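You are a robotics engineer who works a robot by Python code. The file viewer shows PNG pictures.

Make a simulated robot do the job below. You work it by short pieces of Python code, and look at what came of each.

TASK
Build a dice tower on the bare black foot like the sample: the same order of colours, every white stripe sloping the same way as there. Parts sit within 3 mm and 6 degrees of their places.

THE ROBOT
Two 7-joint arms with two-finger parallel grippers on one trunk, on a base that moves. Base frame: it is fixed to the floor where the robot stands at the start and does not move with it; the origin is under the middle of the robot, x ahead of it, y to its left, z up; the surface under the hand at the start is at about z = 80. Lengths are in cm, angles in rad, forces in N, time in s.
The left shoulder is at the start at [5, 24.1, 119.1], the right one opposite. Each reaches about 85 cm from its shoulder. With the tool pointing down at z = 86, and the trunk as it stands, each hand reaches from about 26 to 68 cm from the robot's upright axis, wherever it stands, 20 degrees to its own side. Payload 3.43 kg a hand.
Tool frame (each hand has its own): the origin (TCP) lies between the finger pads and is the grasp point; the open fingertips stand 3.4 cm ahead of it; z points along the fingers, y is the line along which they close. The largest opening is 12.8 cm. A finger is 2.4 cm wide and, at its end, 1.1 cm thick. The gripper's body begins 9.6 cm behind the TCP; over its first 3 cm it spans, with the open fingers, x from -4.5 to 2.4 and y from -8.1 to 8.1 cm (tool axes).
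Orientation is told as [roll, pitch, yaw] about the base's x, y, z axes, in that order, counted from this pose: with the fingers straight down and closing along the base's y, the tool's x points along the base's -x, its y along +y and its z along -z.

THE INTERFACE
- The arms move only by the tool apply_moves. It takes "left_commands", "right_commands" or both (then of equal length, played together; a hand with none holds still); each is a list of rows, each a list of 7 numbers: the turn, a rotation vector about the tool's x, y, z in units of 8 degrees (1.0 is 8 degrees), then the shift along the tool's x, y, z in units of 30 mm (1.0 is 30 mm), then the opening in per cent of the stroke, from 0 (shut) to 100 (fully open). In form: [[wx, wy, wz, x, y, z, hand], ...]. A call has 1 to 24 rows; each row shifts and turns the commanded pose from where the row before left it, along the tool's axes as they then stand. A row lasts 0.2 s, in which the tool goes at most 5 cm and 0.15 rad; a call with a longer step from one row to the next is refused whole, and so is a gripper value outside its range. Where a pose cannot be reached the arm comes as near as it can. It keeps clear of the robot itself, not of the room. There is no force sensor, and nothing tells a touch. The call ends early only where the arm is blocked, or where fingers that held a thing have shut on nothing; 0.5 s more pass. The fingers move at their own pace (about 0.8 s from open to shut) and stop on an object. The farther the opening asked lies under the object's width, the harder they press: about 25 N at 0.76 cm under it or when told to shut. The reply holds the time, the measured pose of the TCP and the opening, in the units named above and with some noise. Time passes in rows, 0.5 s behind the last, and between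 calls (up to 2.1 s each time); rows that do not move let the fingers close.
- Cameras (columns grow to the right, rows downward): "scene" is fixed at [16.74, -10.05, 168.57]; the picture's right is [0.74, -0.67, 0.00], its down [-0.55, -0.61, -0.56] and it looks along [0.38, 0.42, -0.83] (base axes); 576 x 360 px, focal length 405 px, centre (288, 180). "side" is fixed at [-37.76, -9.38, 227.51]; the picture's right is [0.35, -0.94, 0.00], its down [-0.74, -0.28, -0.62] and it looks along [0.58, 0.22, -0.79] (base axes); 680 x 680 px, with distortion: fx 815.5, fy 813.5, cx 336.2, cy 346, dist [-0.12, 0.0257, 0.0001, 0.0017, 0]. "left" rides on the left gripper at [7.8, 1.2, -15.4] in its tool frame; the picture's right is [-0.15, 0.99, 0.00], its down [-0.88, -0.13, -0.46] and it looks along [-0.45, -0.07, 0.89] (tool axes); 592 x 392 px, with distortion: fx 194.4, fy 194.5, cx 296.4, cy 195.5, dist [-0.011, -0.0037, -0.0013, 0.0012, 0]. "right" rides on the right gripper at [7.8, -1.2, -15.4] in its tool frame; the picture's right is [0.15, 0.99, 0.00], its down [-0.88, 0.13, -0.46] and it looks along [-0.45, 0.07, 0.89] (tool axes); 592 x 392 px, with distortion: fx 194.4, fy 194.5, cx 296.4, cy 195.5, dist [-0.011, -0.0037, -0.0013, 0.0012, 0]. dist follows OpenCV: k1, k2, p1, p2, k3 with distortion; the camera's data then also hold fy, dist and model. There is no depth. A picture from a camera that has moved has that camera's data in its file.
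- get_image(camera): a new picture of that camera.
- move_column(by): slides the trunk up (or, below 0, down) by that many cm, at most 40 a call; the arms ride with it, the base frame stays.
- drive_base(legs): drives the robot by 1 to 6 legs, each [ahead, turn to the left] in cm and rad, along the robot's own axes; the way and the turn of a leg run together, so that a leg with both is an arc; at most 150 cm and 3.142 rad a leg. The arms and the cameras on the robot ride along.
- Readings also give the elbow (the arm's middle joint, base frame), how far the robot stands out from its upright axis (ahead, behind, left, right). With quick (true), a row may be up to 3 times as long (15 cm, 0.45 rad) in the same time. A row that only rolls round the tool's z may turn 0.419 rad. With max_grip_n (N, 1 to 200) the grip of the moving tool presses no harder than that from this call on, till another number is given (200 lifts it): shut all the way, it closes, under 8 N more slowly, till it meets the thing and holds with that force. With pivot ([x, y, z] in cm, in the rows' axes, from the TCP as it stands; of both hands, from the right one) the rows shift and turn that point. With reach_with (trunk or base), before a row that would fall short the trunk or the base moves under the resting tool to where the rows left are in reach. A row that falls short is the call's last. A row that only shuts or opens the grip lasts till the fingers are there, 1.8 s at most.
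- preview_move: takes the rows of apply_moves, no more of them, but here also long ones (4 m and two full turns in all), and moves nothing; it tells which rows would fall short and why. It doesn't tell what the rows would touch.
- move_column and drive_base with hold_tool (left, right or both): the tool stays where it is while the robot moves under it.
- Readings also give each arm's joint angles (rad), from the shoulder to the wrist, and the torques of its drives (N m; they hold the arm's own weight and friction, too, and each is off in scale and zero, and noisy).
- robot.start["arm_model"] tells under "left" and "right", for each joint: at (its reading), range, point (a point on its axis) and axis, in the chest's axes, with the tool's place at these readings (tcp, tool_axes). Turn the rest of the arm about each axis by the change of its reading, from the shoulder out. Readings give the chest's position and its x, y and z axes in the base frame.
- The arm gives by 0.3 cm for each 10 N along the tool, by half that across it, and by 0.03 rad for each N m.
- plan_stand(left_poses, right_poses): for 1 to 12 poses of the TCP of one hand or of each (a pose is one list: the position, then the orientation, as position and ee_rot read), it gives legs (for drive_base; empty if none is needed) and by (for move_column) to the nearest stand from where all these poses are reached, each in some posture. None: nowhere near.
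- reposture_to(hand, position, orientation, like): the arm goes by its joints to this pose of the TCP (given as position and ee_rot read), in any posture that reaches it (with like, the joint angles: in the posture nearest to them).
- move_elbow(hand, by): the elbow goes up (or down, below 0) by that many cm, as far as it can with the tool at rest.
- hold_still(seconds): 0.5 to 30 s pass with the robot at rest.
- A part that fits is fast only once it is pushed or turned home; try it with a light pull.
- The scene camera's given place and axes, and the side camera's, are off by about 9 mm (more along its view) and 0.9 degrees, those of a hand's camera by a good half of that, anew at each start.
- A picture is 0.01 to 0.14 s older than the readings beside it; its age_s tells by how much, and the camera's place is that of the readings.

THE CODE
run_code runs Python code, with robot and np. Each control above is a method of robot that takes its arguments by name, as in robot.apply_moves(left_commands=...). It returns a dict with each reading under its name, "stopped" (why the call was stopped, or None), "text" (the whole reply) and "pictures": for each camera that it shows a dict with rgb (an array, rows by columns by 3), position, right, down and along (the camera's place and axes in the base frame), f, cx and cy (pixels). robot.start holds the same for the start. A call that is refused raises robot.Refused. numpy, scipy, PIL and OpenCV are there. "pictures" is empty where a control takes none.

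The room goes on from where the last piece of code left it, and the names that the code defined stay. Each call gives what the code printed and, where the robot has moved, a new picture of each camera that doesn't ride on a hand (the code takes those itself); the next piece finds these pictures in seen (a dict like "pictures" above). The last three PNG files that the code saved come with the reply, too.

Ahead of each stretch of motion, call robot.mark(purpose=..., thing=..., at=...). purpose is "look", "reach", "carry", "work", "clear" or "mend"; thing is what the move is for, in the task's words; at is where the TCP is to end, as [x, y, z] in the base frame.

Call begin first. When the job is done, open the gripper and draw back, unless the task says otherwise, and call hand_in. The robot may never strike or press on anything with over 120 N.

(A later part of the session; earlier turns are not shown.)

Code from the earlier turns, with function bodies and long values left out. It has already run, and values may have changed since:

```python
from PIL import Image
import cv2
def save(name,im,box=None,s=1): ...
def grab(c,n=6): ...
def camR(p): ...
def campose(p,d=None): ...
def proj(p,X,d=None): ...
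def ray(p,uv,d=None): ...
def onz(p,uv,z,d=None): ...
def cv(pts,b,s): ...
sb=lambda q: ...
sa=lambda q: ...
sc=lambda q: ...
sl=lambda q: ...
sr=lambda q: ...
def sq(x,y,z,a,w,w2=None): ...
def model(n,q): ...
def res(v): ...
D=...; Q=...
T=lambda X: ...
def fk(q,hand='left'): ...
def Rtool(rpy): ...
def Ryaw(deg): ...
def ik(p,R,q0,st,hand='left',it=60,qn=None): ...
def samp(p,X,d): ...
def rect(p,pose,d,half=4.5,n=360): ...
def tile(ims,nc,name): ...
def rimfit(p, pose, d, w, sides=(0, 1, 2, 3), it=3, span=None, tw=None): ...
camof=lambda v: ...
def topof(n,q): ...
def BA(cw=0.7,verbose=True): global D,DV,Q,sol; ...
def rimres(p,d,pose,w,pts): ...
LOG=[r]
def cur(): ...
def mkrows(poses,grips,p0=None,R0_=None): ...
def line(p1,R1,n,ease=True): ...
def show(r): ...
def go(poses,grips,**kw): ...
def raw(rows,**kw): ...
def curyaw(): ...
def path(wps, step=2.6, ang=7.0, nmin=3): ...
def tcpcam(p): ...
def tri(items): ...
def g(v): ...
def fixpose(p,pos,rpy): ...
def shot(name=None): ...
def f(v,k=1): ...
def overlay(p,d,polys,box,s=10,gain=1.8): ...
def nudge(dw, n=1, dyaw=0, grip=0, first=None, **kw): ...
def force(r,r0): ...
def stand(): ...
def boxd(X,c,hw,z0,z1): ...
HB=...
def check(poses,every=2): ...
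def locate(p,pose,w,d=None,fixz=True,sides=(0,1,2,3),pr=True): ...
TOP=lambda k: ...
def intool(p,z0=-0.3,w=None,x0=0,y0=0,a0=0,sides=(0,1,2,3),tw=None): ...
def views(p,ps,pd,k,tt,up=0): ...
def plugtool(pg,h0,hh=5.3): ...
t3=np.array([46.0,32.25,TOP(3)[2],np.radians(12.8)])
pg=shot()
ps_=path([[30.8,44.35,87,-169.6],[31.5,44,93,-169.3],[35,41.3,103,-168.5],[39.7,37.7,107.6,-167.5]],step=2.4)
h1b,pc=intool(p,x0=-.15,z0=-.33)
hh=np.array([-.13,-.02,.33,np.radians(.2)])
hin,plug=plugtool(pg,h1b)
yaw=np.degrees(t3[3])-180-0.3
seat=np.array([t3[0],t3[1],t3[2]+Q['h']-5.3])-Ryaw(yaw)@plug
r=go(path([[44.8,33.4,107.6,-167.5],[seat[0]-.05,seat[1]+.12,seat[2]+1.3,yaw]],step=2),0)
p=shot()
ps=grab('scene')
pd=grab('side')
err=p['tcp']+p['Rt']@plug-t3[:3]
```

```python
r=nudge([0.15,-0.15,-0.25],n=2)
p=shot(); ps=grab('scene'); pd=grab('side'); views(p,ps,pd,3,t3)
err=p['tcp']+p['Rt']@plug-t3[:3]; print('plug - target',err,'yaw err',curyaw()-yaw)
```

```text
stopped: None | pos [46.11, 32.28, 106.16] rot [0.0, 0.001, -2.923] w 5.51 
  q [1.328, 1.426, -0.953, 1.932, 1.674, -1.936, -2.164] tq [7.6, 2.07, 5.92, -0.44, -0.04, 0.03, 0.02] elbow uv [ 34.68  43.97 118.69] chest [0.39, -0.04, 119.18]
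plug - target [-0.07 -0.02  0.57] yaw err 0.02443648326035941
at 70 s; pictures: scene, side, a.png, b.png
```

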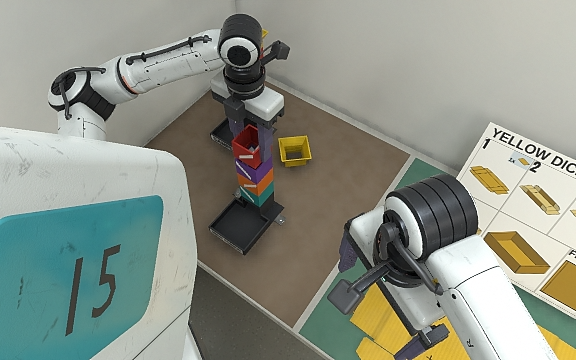

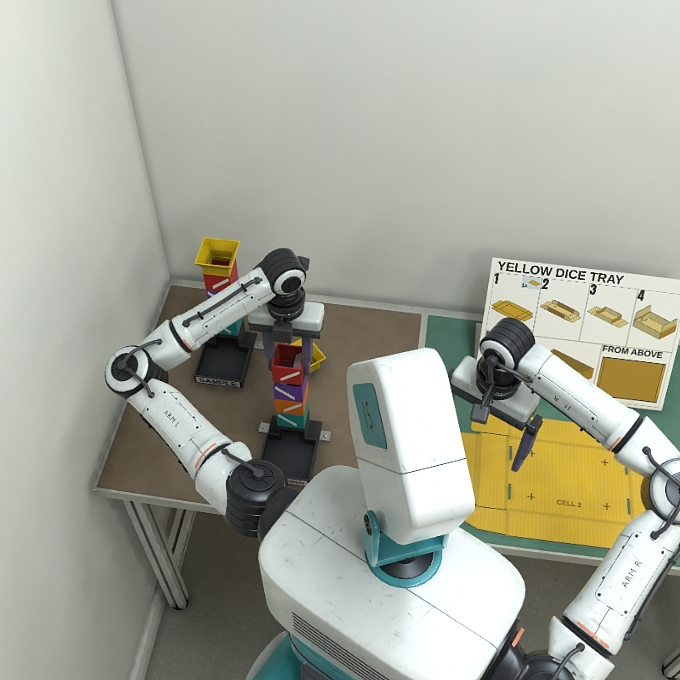

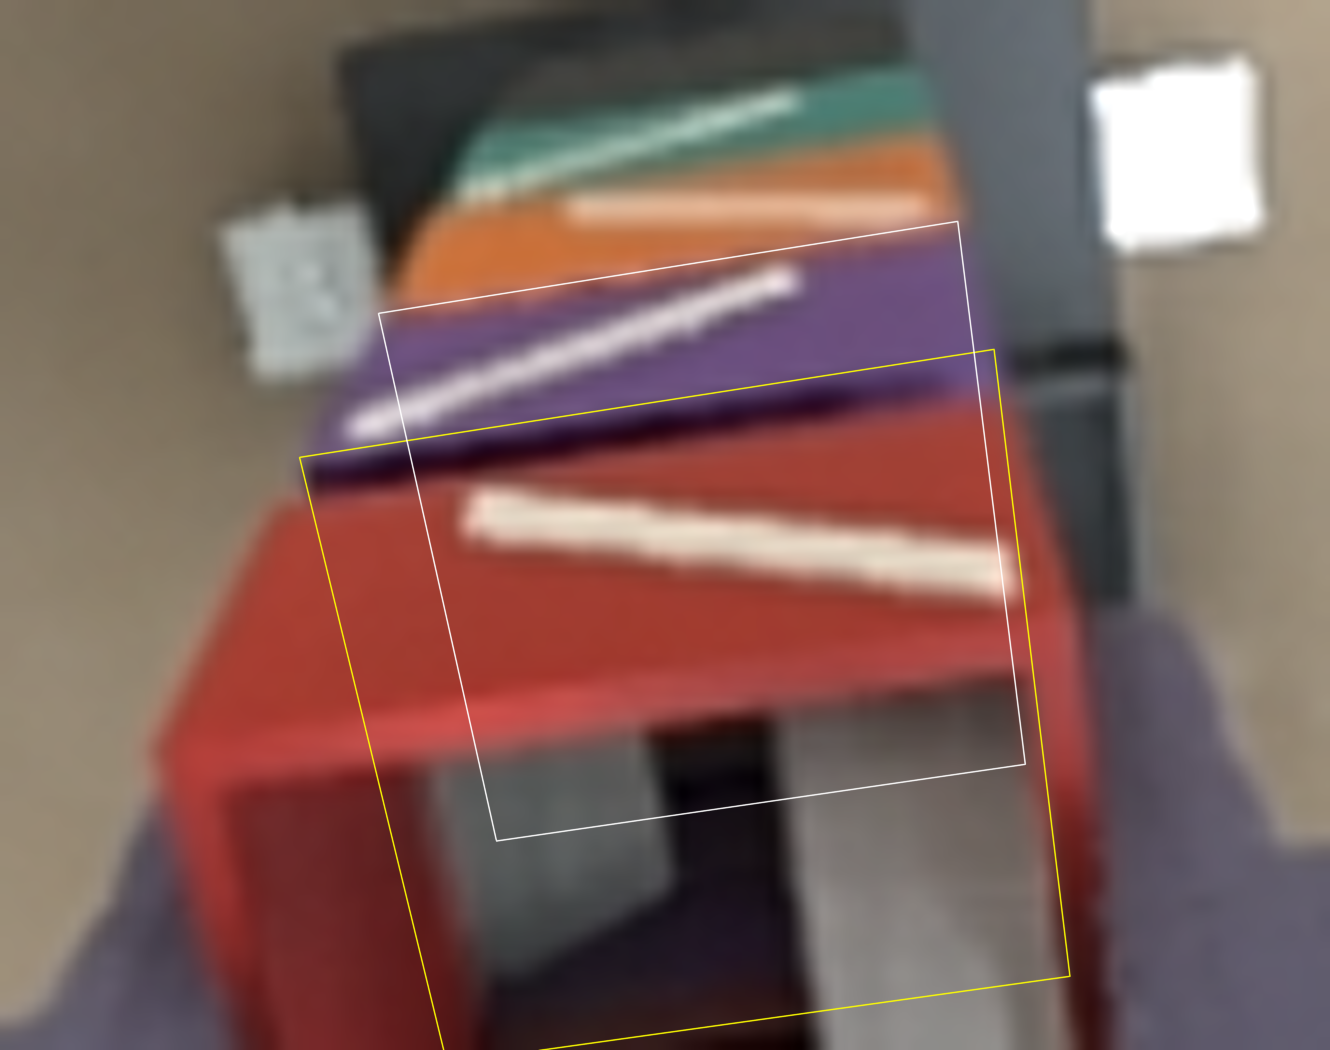

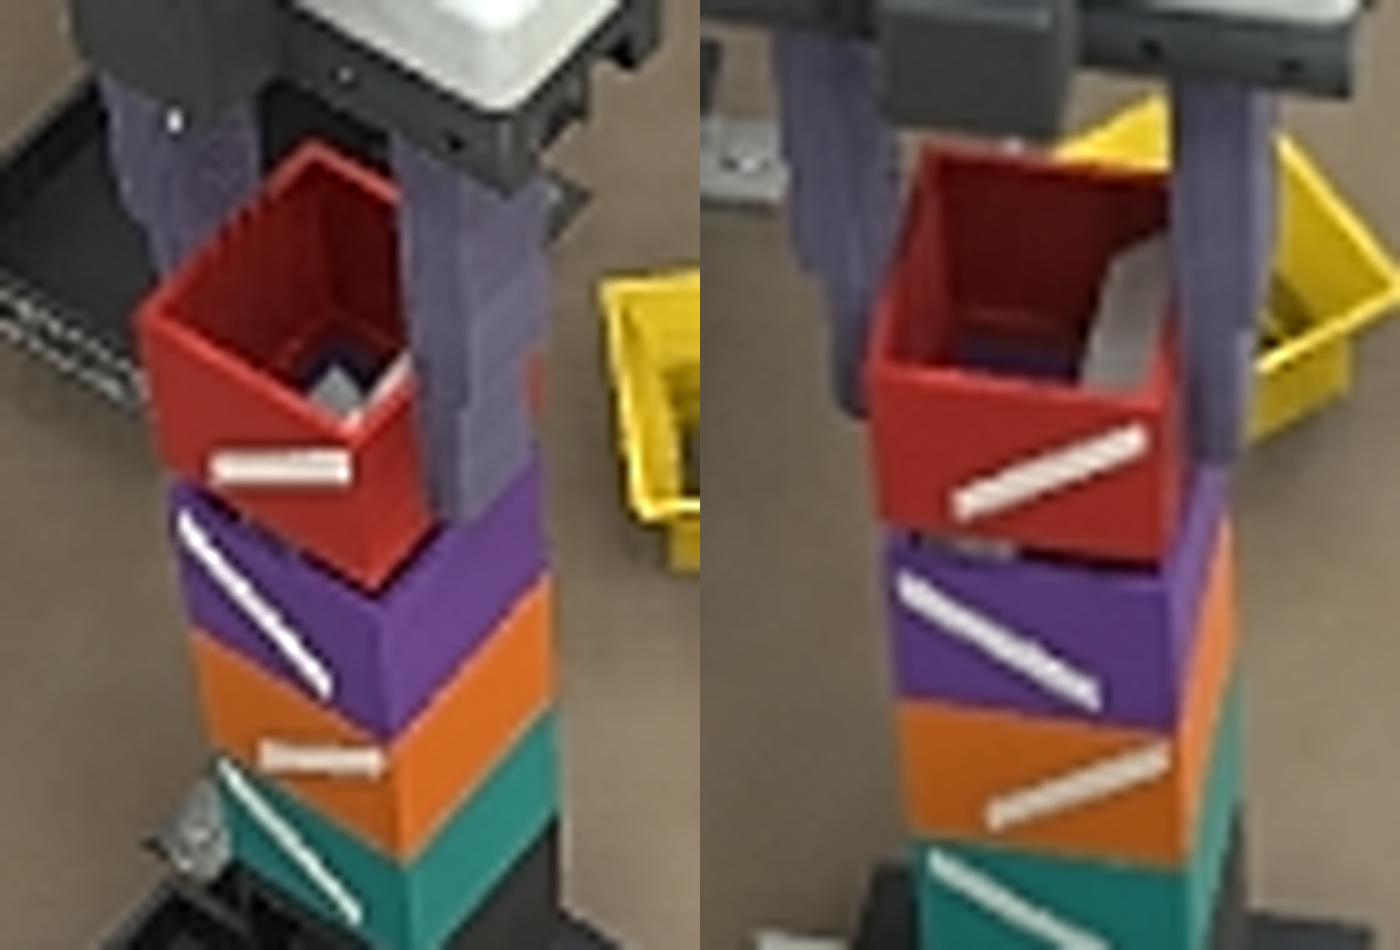

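```python
rfree=LOG[-1]
r=nudge([0,-0.02,-1.22],n=5); print(force(r,rfree),'seat',seat)
p=shot(); ps=grab('scene'); pd=grab('side'); views(p,ps,pd,3,t3)
print(p['tcp']+p['Rt']@plug-TOP(3)[:3])
```

```text
stopped: None | pos [46.09, 32.35, 104.96] rot [0.002, 0.0, -2.925] w 5.51 
  q [1.304, 1.436, -0.965, 1.941, 1.663, -1.901, -2.171] tq [7.47, 3.03, 5.7, -0.25, -0.09, 0.09, -0.01] elbow uv [ 34.43  43.97 118.9 ] chest [0.37, -0.04, 119.18]
[ 0.15  0.21 -0.57] seat [ 46.18  32.3  105.12]
[-0.02  0.05 -0.63]
at 72 s; pictures: scene, side, a.png, b.png
```

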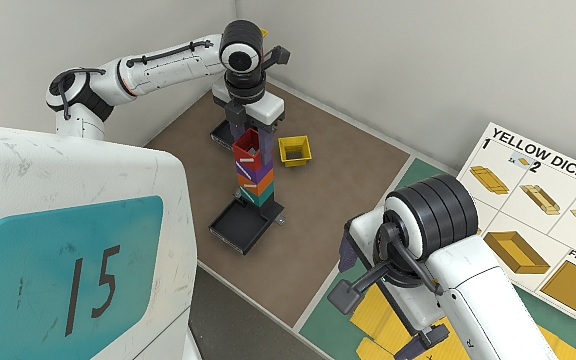

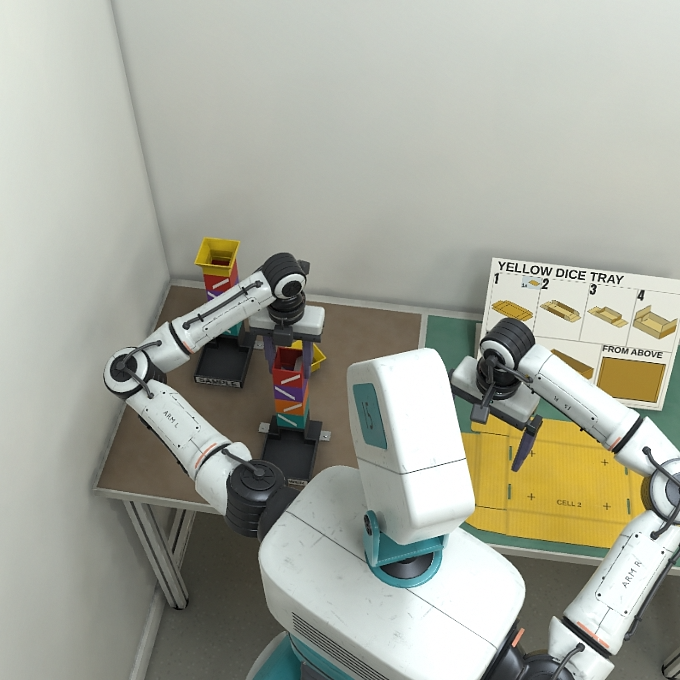

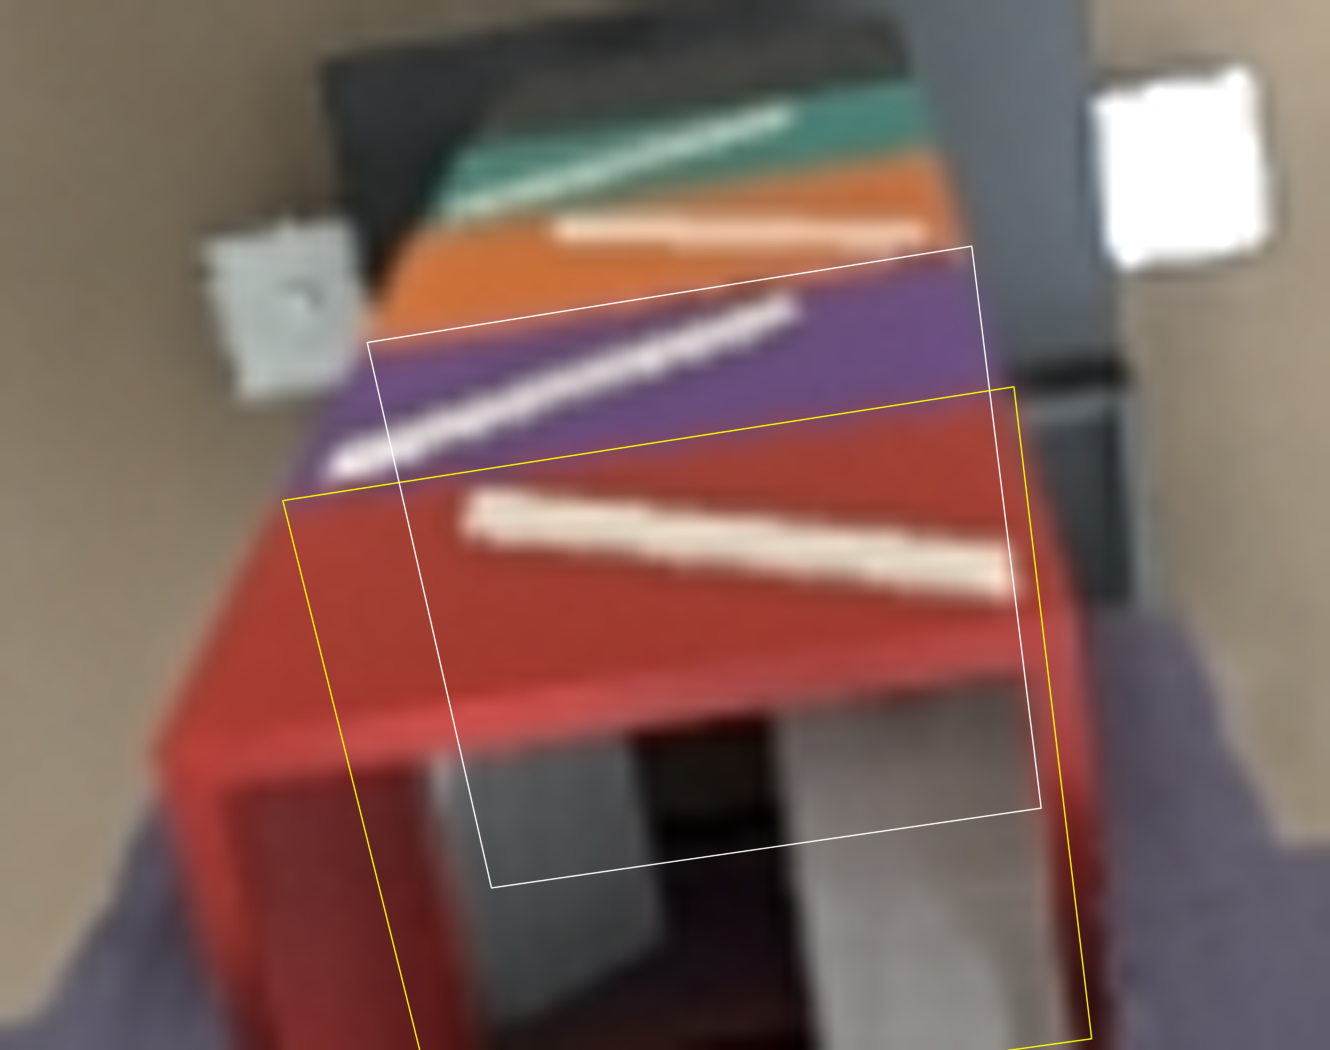

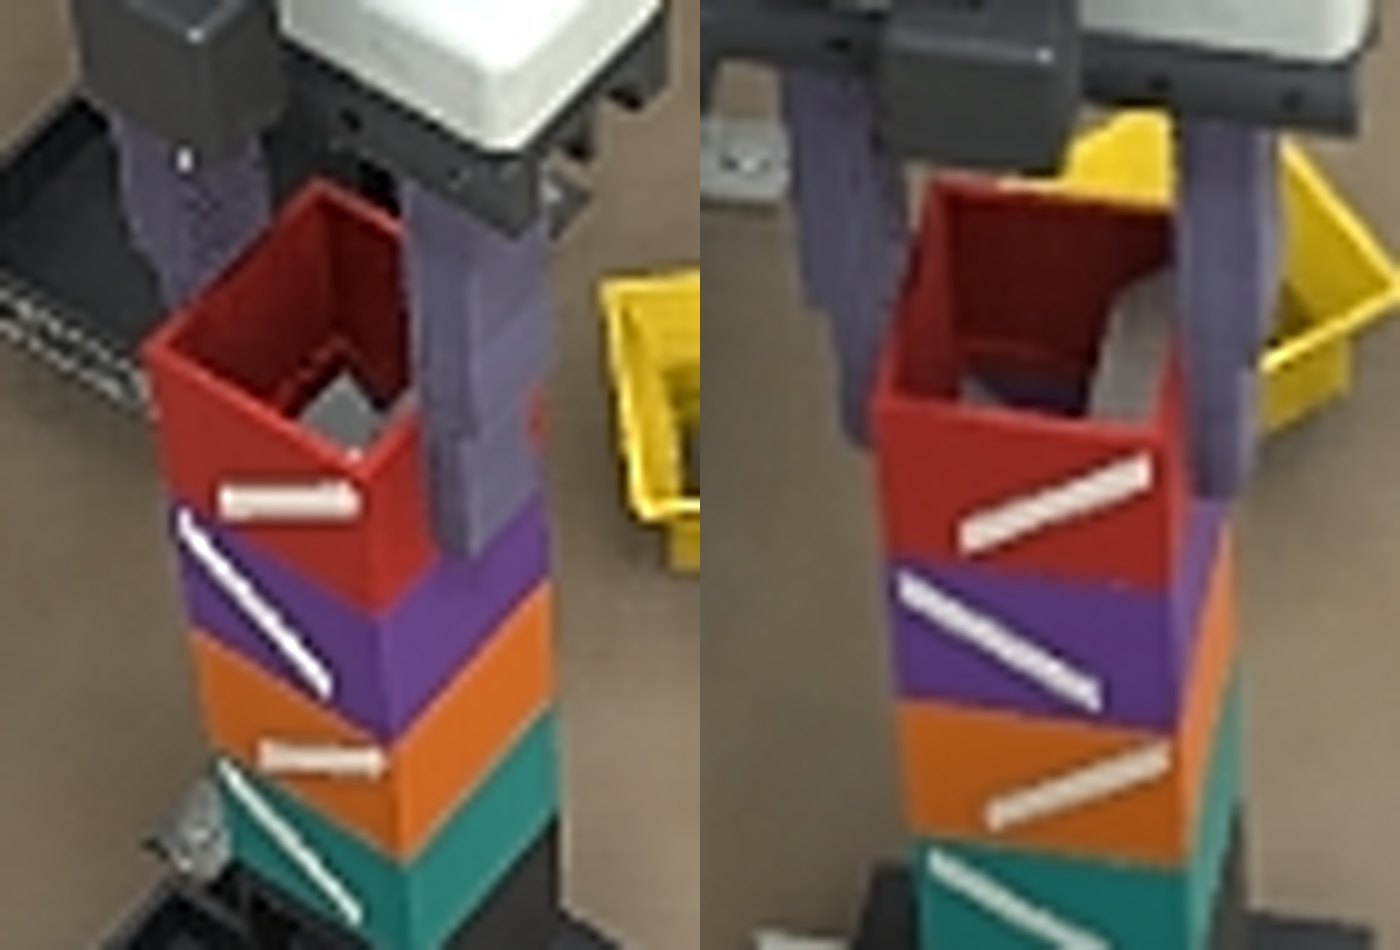

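```python
robot.mark(purpose='clear',thing='red part',at=[46.1,32.3,110.5])
r=raw([[0,0,0,0,0,0,80]]); assert r['left_gripper_width']>9
r=nudge([0,0,5.5],n=4,grip=80)
p=shot('left13'); ps=grab('scene'); pd=grab('side')
t4,_=locate(p,TOP(4),Q['w']); _=locate(p,TOP(4),Q['w'],fixz=False); views(p,ps,pd,4,t4)
def check2(poses,q=None,ztop=105.6,every=1):
    q=np.array(LOG[-1]['left_joint angles'] if q is None else q); S=(Q['syelx'],Q['syely'])
    ds=lambda X:min(boxd(X,S,2.8,80,107).min(),boxd(X,S,3.9,107,109.5).min()); dt=lambda X:boxd(X,(46,32.25),2.8,80,ztop).min()
    FG=np.array([[x,y,z] for x in(-1.4,1.4) for y in(-7,-5,5,7) for z in(3.4,0,-4,-8)])
    for i,(p_,R) in enumerate(poses):
        q,e,pts=ik(p_,R,q,stand()); fa=np.linspace(pts[3],pts[5],30); H_=p_+np.r_[HB,FG]@R.T
        if i%every==0 or i==len(poses)-1: print(i,np.array(p_),q,round(e,3),'elbow',T(pts[3])[0],'fore-s %.1f hand-s %.1f fore-t %.1f hand-t %.1f'%(ds(fa),ds(H_),dt(fa),dt(H_)))
    return q
ps_=path([[53,33.5,110.4,-158],[60.5,36.2,105,-140],[Q['yellowx'],Q['yellowy'],93,-124.6]],step=2.6); print(len(ps_))
ext=ps_+[(np.array([62.77,37.43,z]),Ryaw(-124.6)) for z in (90,87.5,85.5)]
check2(ext)
print(robot.preview_move(left_commands=mkrows(ext,[80]*30))['text'])
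```

```text
stopped: None | pos [46.08, 32.36, 104.93] rot [0.002, 0.0, -2.925] w 10.27 
  q [1.304, 1.436, -0.965, 1.941, 1.665, -1.901, -2.171] tq [7.92, 2.04, 5.94, -0.29, 0.01, -0.01, 0.0] elbow uv [ 34.16  43.98 118.78] chest [0.38, -0.04, 119.18]
stopped: None | pos [46.3, 32.18, 110.44] rot [0.002, 0.0, -2.925] w 10.27 
  q [1.759, 1.391, -1.286, 1.869, 1.754, -2.007, -2.155] tq [7.61, -2.39, 5.78, -0.89, -0.04, 0.0, 0.02] elbow uv [ 35.81  42.87 121.02] chest [0.39, -0.04, 119.14]
pose [ 46.21  32.26 105.49] 12.5 res [-0.13 -0.08  0.18  0.1  -0.1  -0.16  0.09  0.17] 3.3
pose [ 46.21  32.26 105.5 ] 12.5 res [-0.14 -0.09  0.16  0.09 -0.12 -0.17  0.08  0.16] 3.3
13
0 [ 47.5   32.37 110.44] [ 1.87  1.37 -1.42  1.82  1.75 -1.98 -2.16] 0.0 elbow [ 35.93  42.57 121.81] fore-s 31.3 hand-s 17.4 fore-t 24.0 hand-t 2.4
1 [ 49.9   32.8  110.43] [ 1.86  1.32 -1.44  1.72  1.71 -1.97 -2.17] 0.0 elbow [ 37.04  41.52 122.15] fore-s 30.1 hand-s 15.6 fore-t 23.6 hand-t 2.3
2 [ 52.27  33.32 110.41] [ 1.85  1.27 -1.45  1.61  1.68 -1.96 -2.17] 0.0 elbow [ 38.11  40.38 122.47] fore-s 29.0 hand-s 14.0 fore-t 23.2 hand-t 2.6
3 [ 54.59  33.96 110.1 ] [ 1.84  1.22 -1.46  1.5   1.64 -1.94 -2.16] 0.0 elbow [ 39.1   39.25 122.71] fore-s 27.9 hand-s 12.4 fore-t 22.8 hand-t 4.0
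4 [ 56.67  34.66 109.07] [ 1.82  1.18 -1.48  1.4   1.61 -1.91 -2.15] 0.0 elbow [ 39.88  38.29 122.69] fore-s 26.4 hand-s 11.1 fore-t 22.1 hand-t 5.6
5 [ 58.5   35.35 107.63] [ 1.79  1.15 -1.49  1.32  1.59 -1.86 -2.13] 0.0 elbow [ 40.55  37.44 122.49] fore-s 24.9 hand-s 10.0 fore-t 21.3 hand-t 7.2
6 [ 60.03  35.98 105.86] [ 1.76  1.12 -1.51  1.25  1.58 -1.82 -2.1 ] 0.0 elbow [ 41.11  36.72 122.12] fore-s 23.2 hand-s 9.2 fore-t 20.4 hand-t 8.2
7 [ 61.02  36.46 103.69] [ 1.72  1.11 -1.52  1.2   1.57 -1.76 -2.06] 0.0 elbow [ 41.43  36.34 121.54] fore-s 21.5 hand-s 8.8 fore-t 19.3 hand-t 8.7
8 [ 61.73  36.84 101.4 ] [ 1.68  1.1  -1.53  1.17  1.56 -1.71 -2.01] 0.0 elbow [ 41.65  36.08 120.88] fore-s 19.8 hand-s 8.2 fore-t 18.0 hand-t 8.3
9 [62.25 37.13 99.04] [ 1.63  1.09 -1.55  1.15  1.56 -1.65 -1.98] 0.0 elbow [ 41.83  35.87 120.16] fore-s 18.1 hand-s 7.1 fore-t 16.6 hand-t 7.4
10 [62.58 37.32 96.64] [ 1.59  1.09 -1.56  1.13  1.57 -1.6  -1.94] 0.0 elbow [ 41.96  35.69 119.42] fore-s 16.5 hand-s 5.8 fore-t 15.1 hand-t 7.0
11 [62.75 37.42 94.22] [ 1.54  1.08 -1.57  1.12  1.57 -1.54 -1.91] 0.0 elbow [ 42.05  35.54 118.65] fore-s 15.2 hand-s 5.3 fore-t 13.5 hand-t 7.1
12 [62.77 37.43 93.  ] [ 1.52  1.08 -1.57  1.11  1.57 -1.51 -1.9 ] 0.0 elbow [ 42.08  35.48 118.26] fore-s 14.6 hand-s 5.2 fore-t 12.7 hand-t 7.0
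13 [62.77 37.43 90.  ] [ 1.46  1.07 -1.59  1.09  1.57 -1.45 -1.9 ] 0.0 elbow [ 42.18  35.22 117.28] fore-s 13.5 hand-s 5.2 fore-t 10.8 hand-t 7.0
14 [62.77 37.43 87.5 ] [ 1.41  1.05 -1.59  1.07  1.58 -1.39 -1.91] 0.0 elbow [ 42.31  34.89 116.41] fore-s 12.9 hand-s 5.2 fore-t 9.2 hand-t 7.0
15 [62.77 37.43 85.5 ] [ 1.38  1.04 -1.6   1.05  1.58 -1.35 -1.92] 0.0 elbow [ 42.43  34.53 115.68] fore-s 12.8 hand-s 5.8 fore-t 7.9 hand-t 7.0
every row is in reach
at 75 s; pictures: scene, side, a.png, b.png
```

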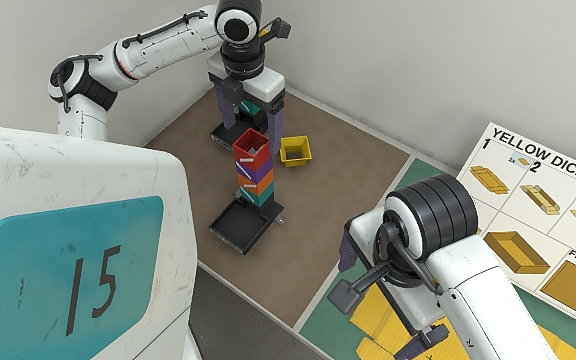

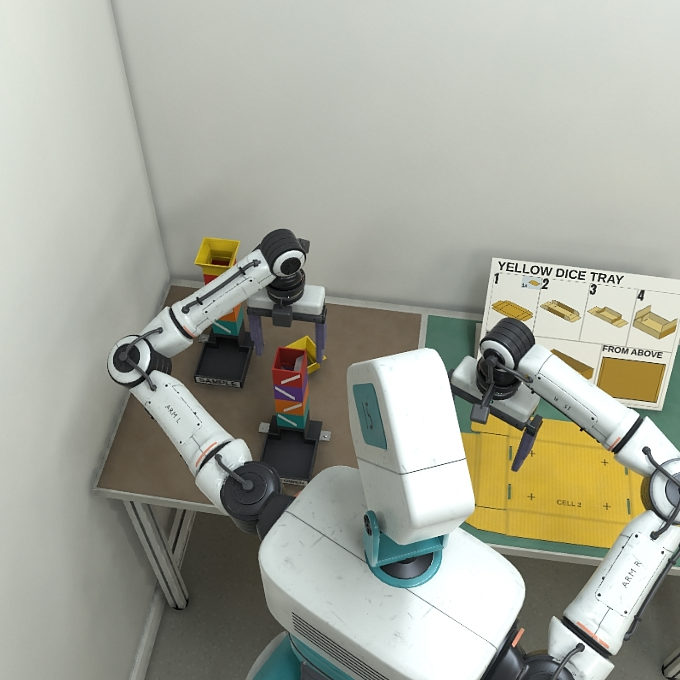

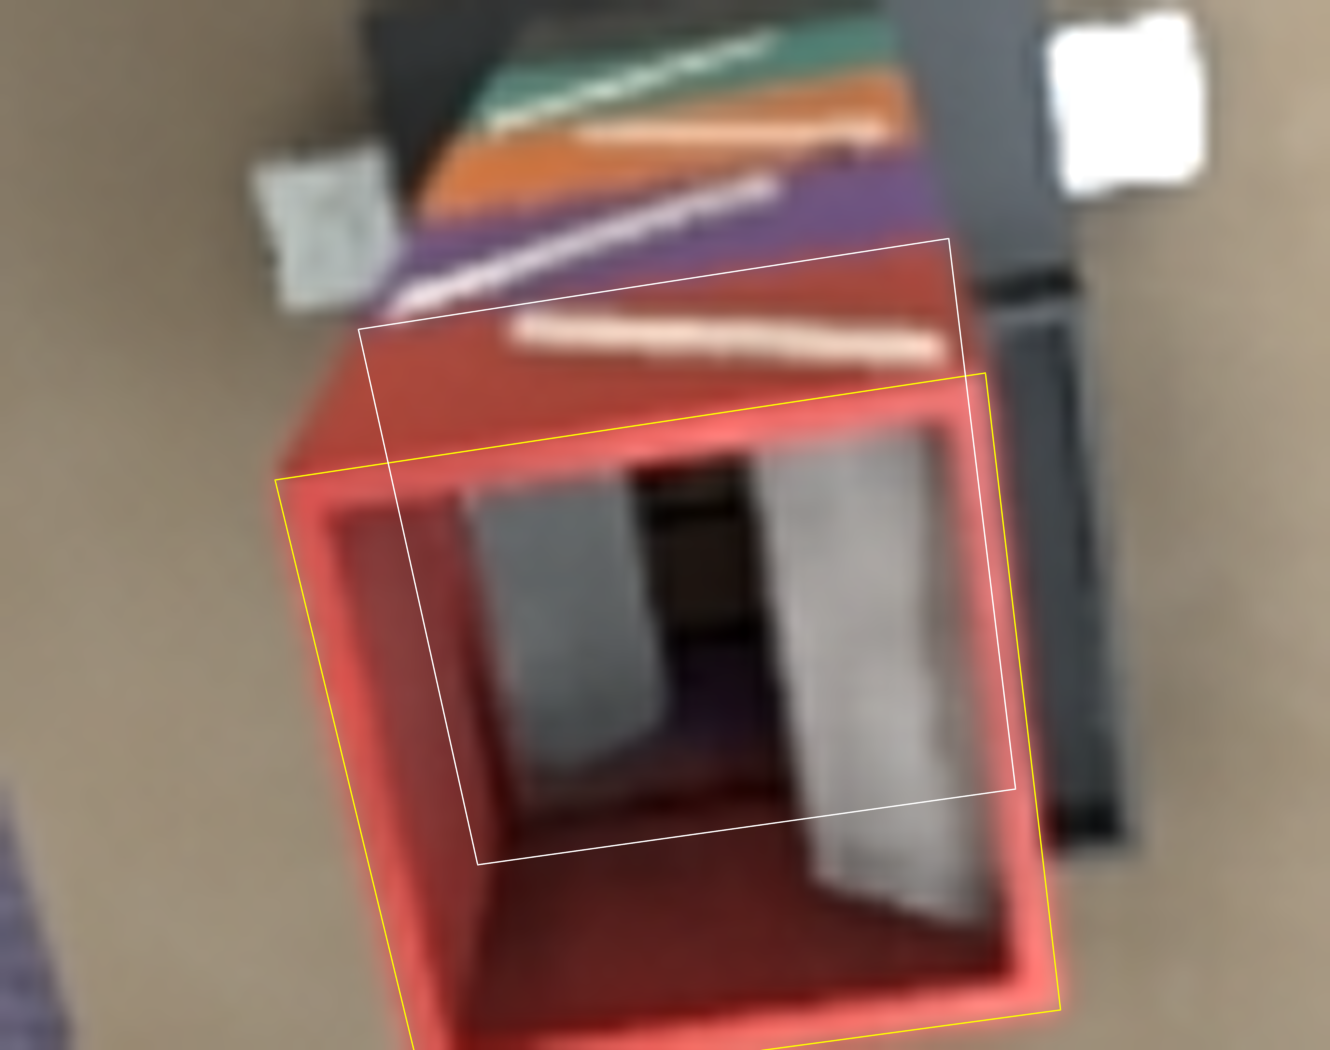

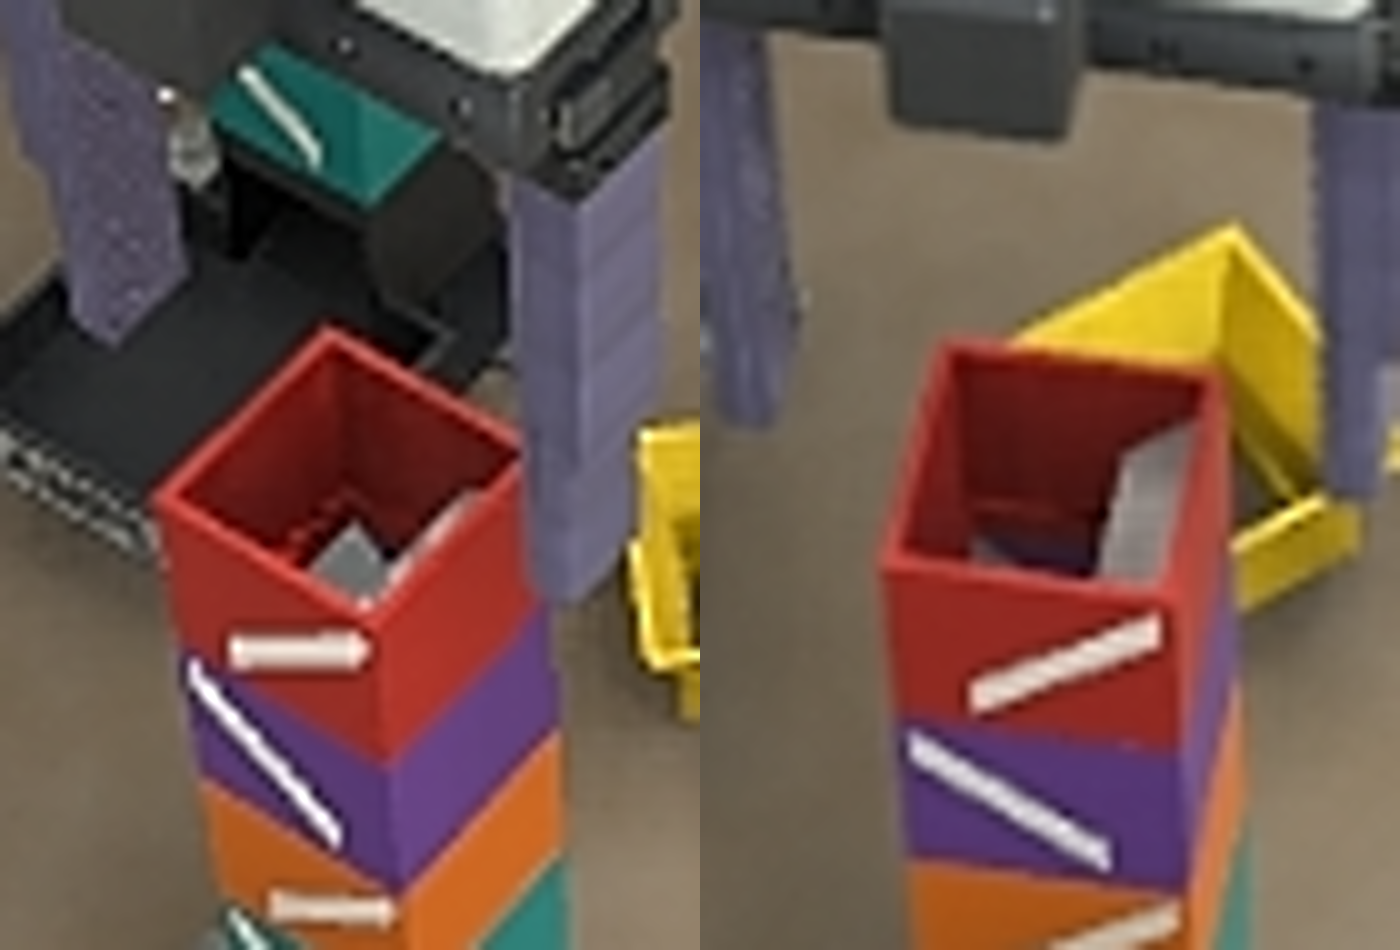

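```python
robot.mark(purpose='reach',thing='yellow part',at=[62.8,37.4,85.3])
r=robot.move_elbow(hand='left',by=7); LOG.append(r); show(r)
ps_=path([[53,33.5,110.5,-158],[60.5,36.2,105,-140],[Q['yellowx'],Q['yellowy'],92,-124.6]],step=2.6); print(len(ps_))
ext=ps_+[(np.array([62.77,37.43,z]),Ryaw(-124.6)) for z in (90,87.5,85.3)]
check2(ext,every=4)
pv=robot.preview_move(left_commands=mkrows(ext,[80]*30))['text']; print(pv); assert pv.startswith('every')
r=go(ps_,80)
p=shot('left14'); py,pts=locate(p,*topof('yellow',Q)); _=locate(p,*topof('yellow',Q),fixz=False)
save('a.png',p['rgb'],None,2)
_=check2(ext[-3:])
```

```text
stopped: None | pos [46.29, 32.13, 110.4] rot [0.002, 0.0, -2.925] w 10.27 
  q [2.812, 1.304, -2.503, 1.869, 1.906, -1.77, -2.22] tq [7.02, -8.92, 6.24, -1.84, 0.03, -0.05, -0.04] elbow uv [ 32.79  43.64 127.44] chest [0.37, -0.05, 119.19]
13
0 [ 47.53  32.33 110.44] [ 2.78  1.26 -2.51  1.82  1.92 -1.74 -2.23] 0.0 elbow [ 33.34  42.99 128.39] fore-s 33.0 hand-s 17.4 fore-t 27.0 hand-t 2.4
4 [ 56.96  34.78 108.97] [ 2.5   1.03 -2.51  1.39  2.   -1.57 -2.23] 0.0 elbow [ 37.48  37.32 131.77] fore-s 28.2 hand-s 10.9 fore-t 26.8 hand-t 5.8
8 [ 61.83  36.89 100.74] [ 2.22  0.95 -2.52  1.17  2.06 -1.37 -2.09] 0.0 elbow [ 40.95  34.04 129.31] fore-s 20.4 hand-s 8.0 fore-t 21.0 hand-t 8.0
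12 [62.77 37.43 92.  ] [ 2.01  0.93 -2.53  1.11  2.1  -1.19 -1.98] 0.0 elbow [ 42.81  32.6  125.91] fore-s 14.8 hand-s 5.3 fore-t 14.8 hand-t 7.0
15 [62.77 37.43 85.3 ] [ 1.82  0.9  -2.5   1.04  2.14 -1.06 -2.01] 0.0 elbow [ 44.01  31.26 122.72] fore-s 13.2 hand-s 5.9 fore-t 10.1 hand-t 7.0
every row is in reach
stopped: None | pos [62.45, 37.44, 91.77] rot [0.001, 0.002, -2.184] w 10.27 
  q [1.801, 1.044, -2.094, 1.121, 1.82, -1.333, -1.922] tq [13.32, -2.13, 5.52, -1.07, -0.08, 0.06, -0.02] elbow uv [ 42.14  34.56 121.96] chest [0.38, -0.04, 119.2]
pose [62.78 37.39 84.5 ] 55.36 res [-0.13 -0.13 -0.07 -0.12 -0.17 -0.17 -0.11 -0.07] 5.2
pose [62.76 37.37 84.41] 55.36 res [-0.03 -0.03  0.06  0.01 -0.04 -0.04  0.    0.06] 5.2
0 [62.77 37.43 90.  ] [ 1.75  1.03 -2.1   1.09  1.83 -1.29 -1.92] 0.0 elbow [ 42.67  34.33 121.39] fore-s 13.8 hand-s 5.2 fore-t 12.2 hand-t 7.0
1 [62.77 37.43 87.5 ] [ 1.7   1.01 -2.1   1.07  1.84 -1.24 -1.93] 0.0 elbow [ 42.97  33.87 120.43] fore-s 13.1 hand-s 5.2 fore-t 10.5 hand-t 7.0
2 [62.77 37.43 85.3 ] [ 1.64  0.99 -2.1   1.04  1.86 -1.19 -1.95] 0.0 elbow [ 43.26  33.38 119.52] fore-s 12.9 hand-s 5.9 fore-t 9.1 hand-t 7.0
at 80 s; pictures: scene, side, a.png
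```

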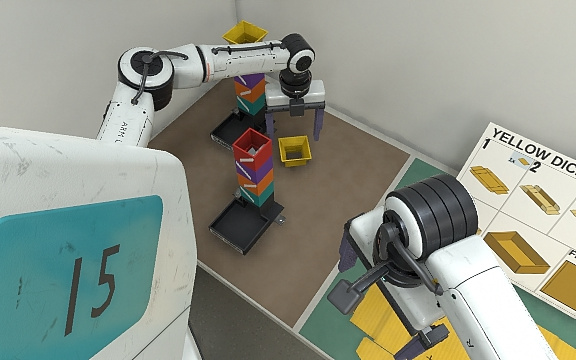

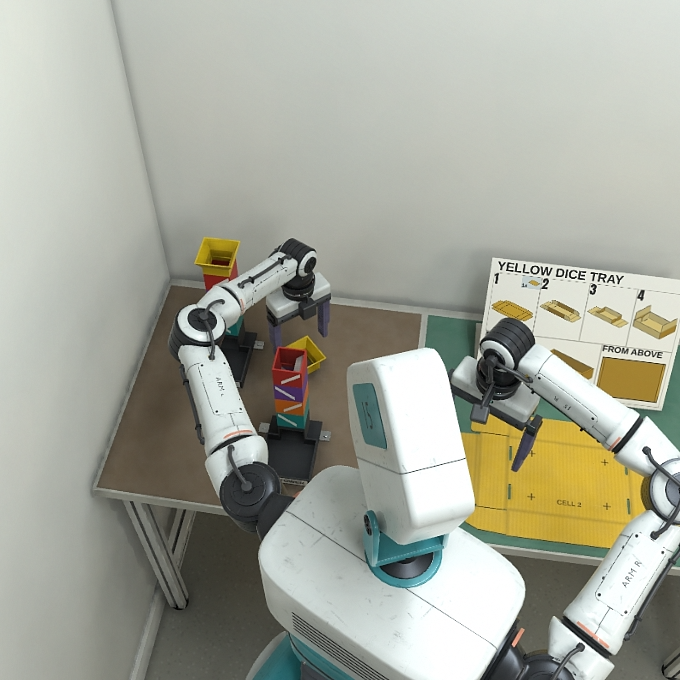

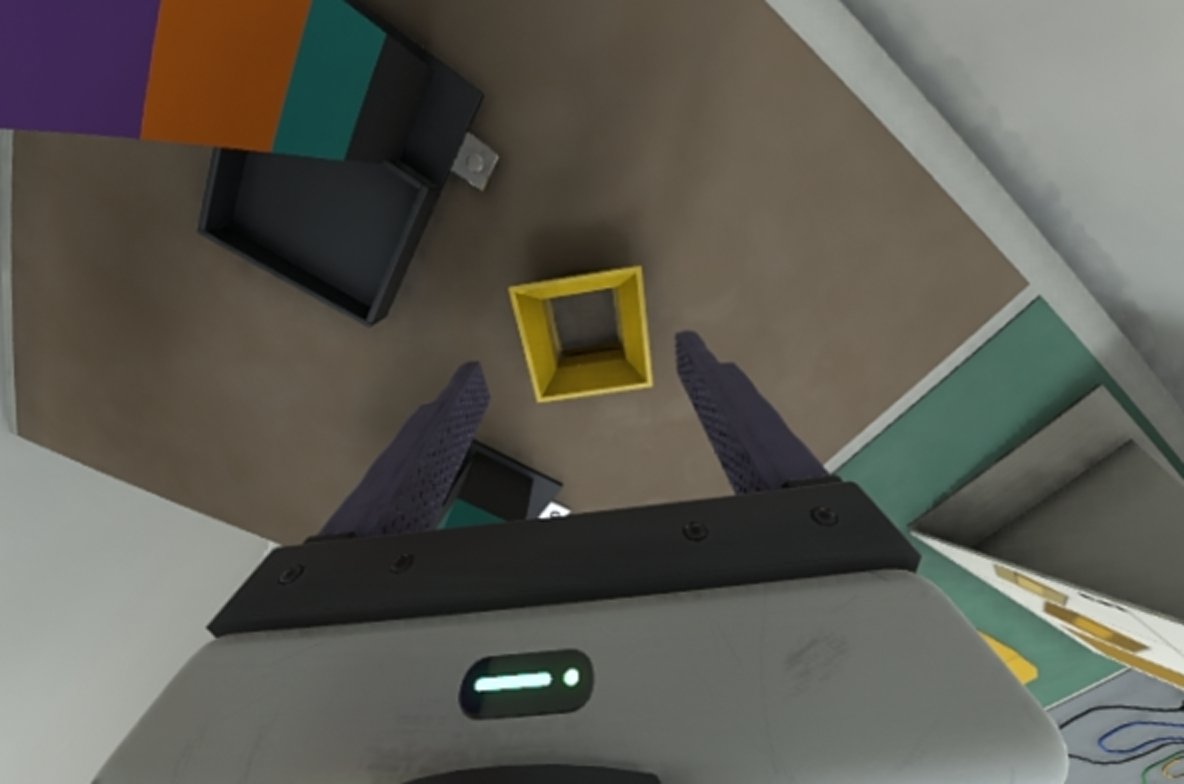

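```python
ps=grab('scene'); pd=grab('side')
tS,_=locate(ps,TOP(4),Q['w'],D['scene']); tD,_=locate(pd,TOP(4),Q['w'],D['side'])
robot.mark(purpose='reach',thing='yellow part',at=[62.77,37.4,85.2])
r=go(path([[62.72,37.4,85.2,-124.7]],step=2),78)
r=raw([[0,0,0,0,0,0,0]]); assert 7.2<r['left_gripper_width']<8.1
pg=shot(); h0,pc=intool(pg,z0=.7,w=Q['wy'])
robot.mark(purpose='carry',thing='yellow part',at=[46.05,32.25,110.2])
r=nudge([0,0,1.5],n=2)
p=shot(); h1,pc=intool(p,z0=.7,w=Q['wy'])
tile([cv2.resize(np.clip(x['rgbf'][130:250,230:350]*1.3,0,255),None,fx=6,fy=6,interpolation=cv2.INTER_CUBIC) for x in (pg,p)],2,'a.png')
```

```text
pose [ 45.94  32.31 105.49] 12.47 res [-0.01  0.05 -0.64 -0.62  0.1  -0.06 -0.56 -0.65] 8.8
pose [ 45.96  32.32 105.49] 11.34 res [ 0.26 -0.06 -0.   -0.11  0.16  0.03 -0.29  0.18] 4.9
stopped: None | pos [62.77, 37.53, 85.37] rot [0.001, 0.001, -2.174] w 9.99 
  q [1.649, 0.991, -2.114, 1.038, 1.864, -1.187, -1.951] tq [12.92, -1.46, 5.15, -1.79, 0.09, 0.03, -0.05] elbow uv [ 43.32  33.21 119.72] chest [0.37, -0.04, 119.32]
stopped: None | pos [62.75, 37.54, 85.36] rot [0.001, 0.002, -2.166] w 7.67 
  q [1.649, 0.993, -2.114, 1.042, 1.864, -1.187, -1.941] tq [13.17, -1.19, 4.98, -1.49, 0.04, 0.04, -0.06] elbow uv [ 43.32  33.21 119.72] chest [0.37, -0.05, 119.32]
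in tool x,y,z,yaw(up) -0.132 0.016 0.914 0.04 res [-0.05  0.02 -0.    0.04  0.03 -0.07  0.04 -0.  ] 9.8
stopped: None | pos [62.69, 37.48, 86.96] rot [0.001, 0.0, -2.166] w 7.67 
  q [1.681, 1.005, -2.103, 1.059, 1.85, -1.222, -1.934] tq [13.35, -1.34, 5.28, -1.87, 0.04, -0.08, -0.04] elbow uv [ 43.03  33.5  120.27] chest [0.38, -0.04, 119.31]
in tool x,y,z,yaw(up) -0.143 0.014 0.926 0.02 res [-0.07  0.03  0.01  0.05  0.02 -0.08  0.06 -0.01] 9.2
at 83 s; pictures: scene, side, a.png
```

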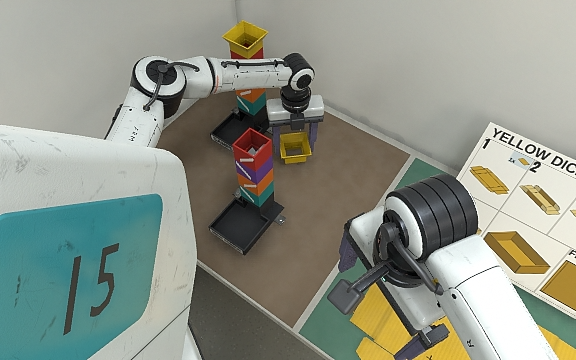

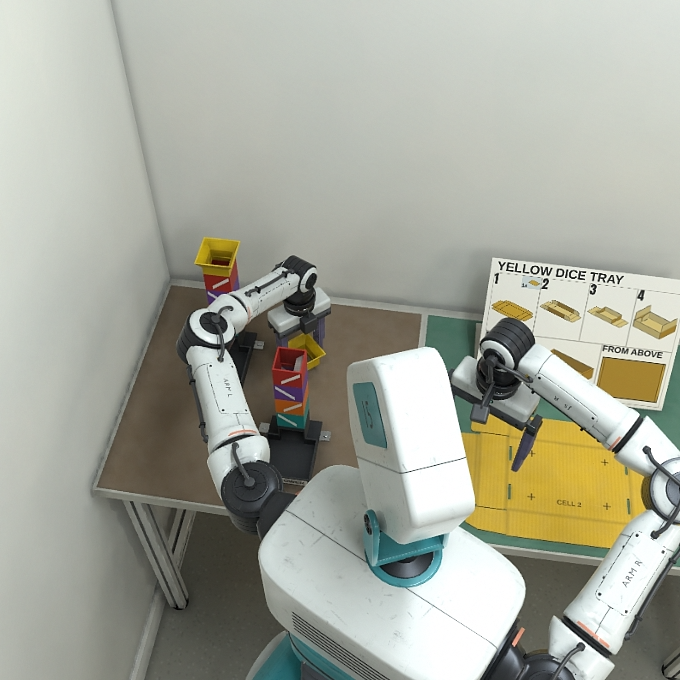

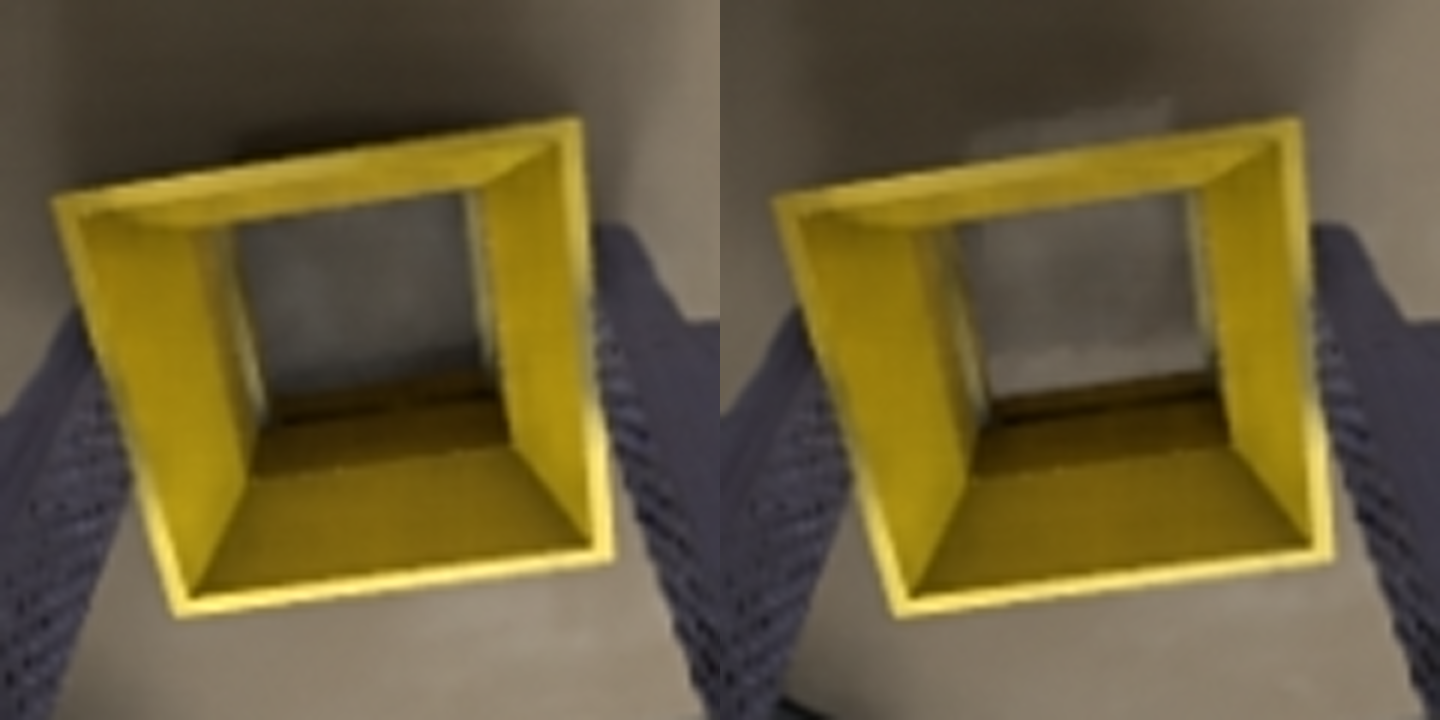

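```python
robot.mark(purpose='carry',thing='yellow part',at=[46.15,32.3,110.4])
ps_=path([[62.6,37.3,93,-126],[60.5,36,105,-143],[54.8,34.2,112.6,-160]],step=2.4); print(len(ps_))
ext=ps_+[(np.array([46.15,32.3,z]),Ryaw(-167.5)) for z in (112.6,110.4,115)]
pv=robot.preview_move(left_commands=mkrows(ext,[0]*30))['text']; print(pv); assert pv.startswith('every')
r=go(ps_,0)
p=shot(); h2,pc=intool(p,z0=.9,x0=-.14,w=Q['wy'])
tile([cv2.resize(np.clip(x['rgbf'][130:250,230:350]*1.3,0,255),None,fx=6,fy=6,interpolation=cv2.INTER_CUBIC) for x in (pg,p)],2,'c.png')
assert np.abs(h2-h1)[:3].max()<.15
hin,plug=plugtool(pg,h2,4.47); print(hin,plug)
t4=np.array([46.06,32.28,TOP(4)[2],np.radians(12.55)])
yaw=np.degrees(t4[3])-180
seat=np.array([t4[0],t4[1],t4[2]-.48])-Ryaw(yaw)@plug; print('seat',seat,yaw)
r=go(path([[48,32.7,112.7,-166.5],[seat[0],seat[1],seat[2]+1.3,yaw]],step=2),0)
p=shot(); ps=grab('scene'); pd=grab('side'); views(p,ps,pd,4,t4)
err=p['tcp']+p['Rt']@plug-t4[:3]; print('plug - target',err,'yaw err',curyaw()-yaw)
```

```text
13
every row is in reach
stopped: None | pos [55.09, 34.09, 112.75] rot [-0.008, 0.001, -2.799] w 7.67 
  q [2.295, 1.147, -2.016, 1.429, 1.815, -1.836, -2.306] tq [10.68, -7.46, 6.17, -1.48, 0.08, 0.07, -0.05] elbow uv [ 38.    38.72 127.68] chest [0.3, -0.16, 119.09]
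in tool x,y,z,yaw(up) -0.138 0.015 0.903 0.1 res [ 0.    0.08 -0.08 -0.01  0.14 -0.02 -0.03 -0.06] 10.6
[-0.14  0.01  0.9 ] [-0.15  0.01  5.37]
seat [ 46.2   32.33 110.39] -167.45
stopped: None | pos [46.24, 32.38, 111.59] rot [-0.004, -0.001, -2.919] w 7.67 
  q [2.363, 1.372, -1.941, 1.843, 1.833, -1.925, -2.183] tq [7.47, -7.29, 5.9, -1.5, 0.09, 0.01, -0.02] elbow uv [ 34.3   43.35 124.27] chest [0.29, -0.15, 119.09]
plug - target [0.03 0.06 0.72] yaw err 0.2036196013126812
at 88 s; pictures: scene, side, c.png, a.png, b.png
```

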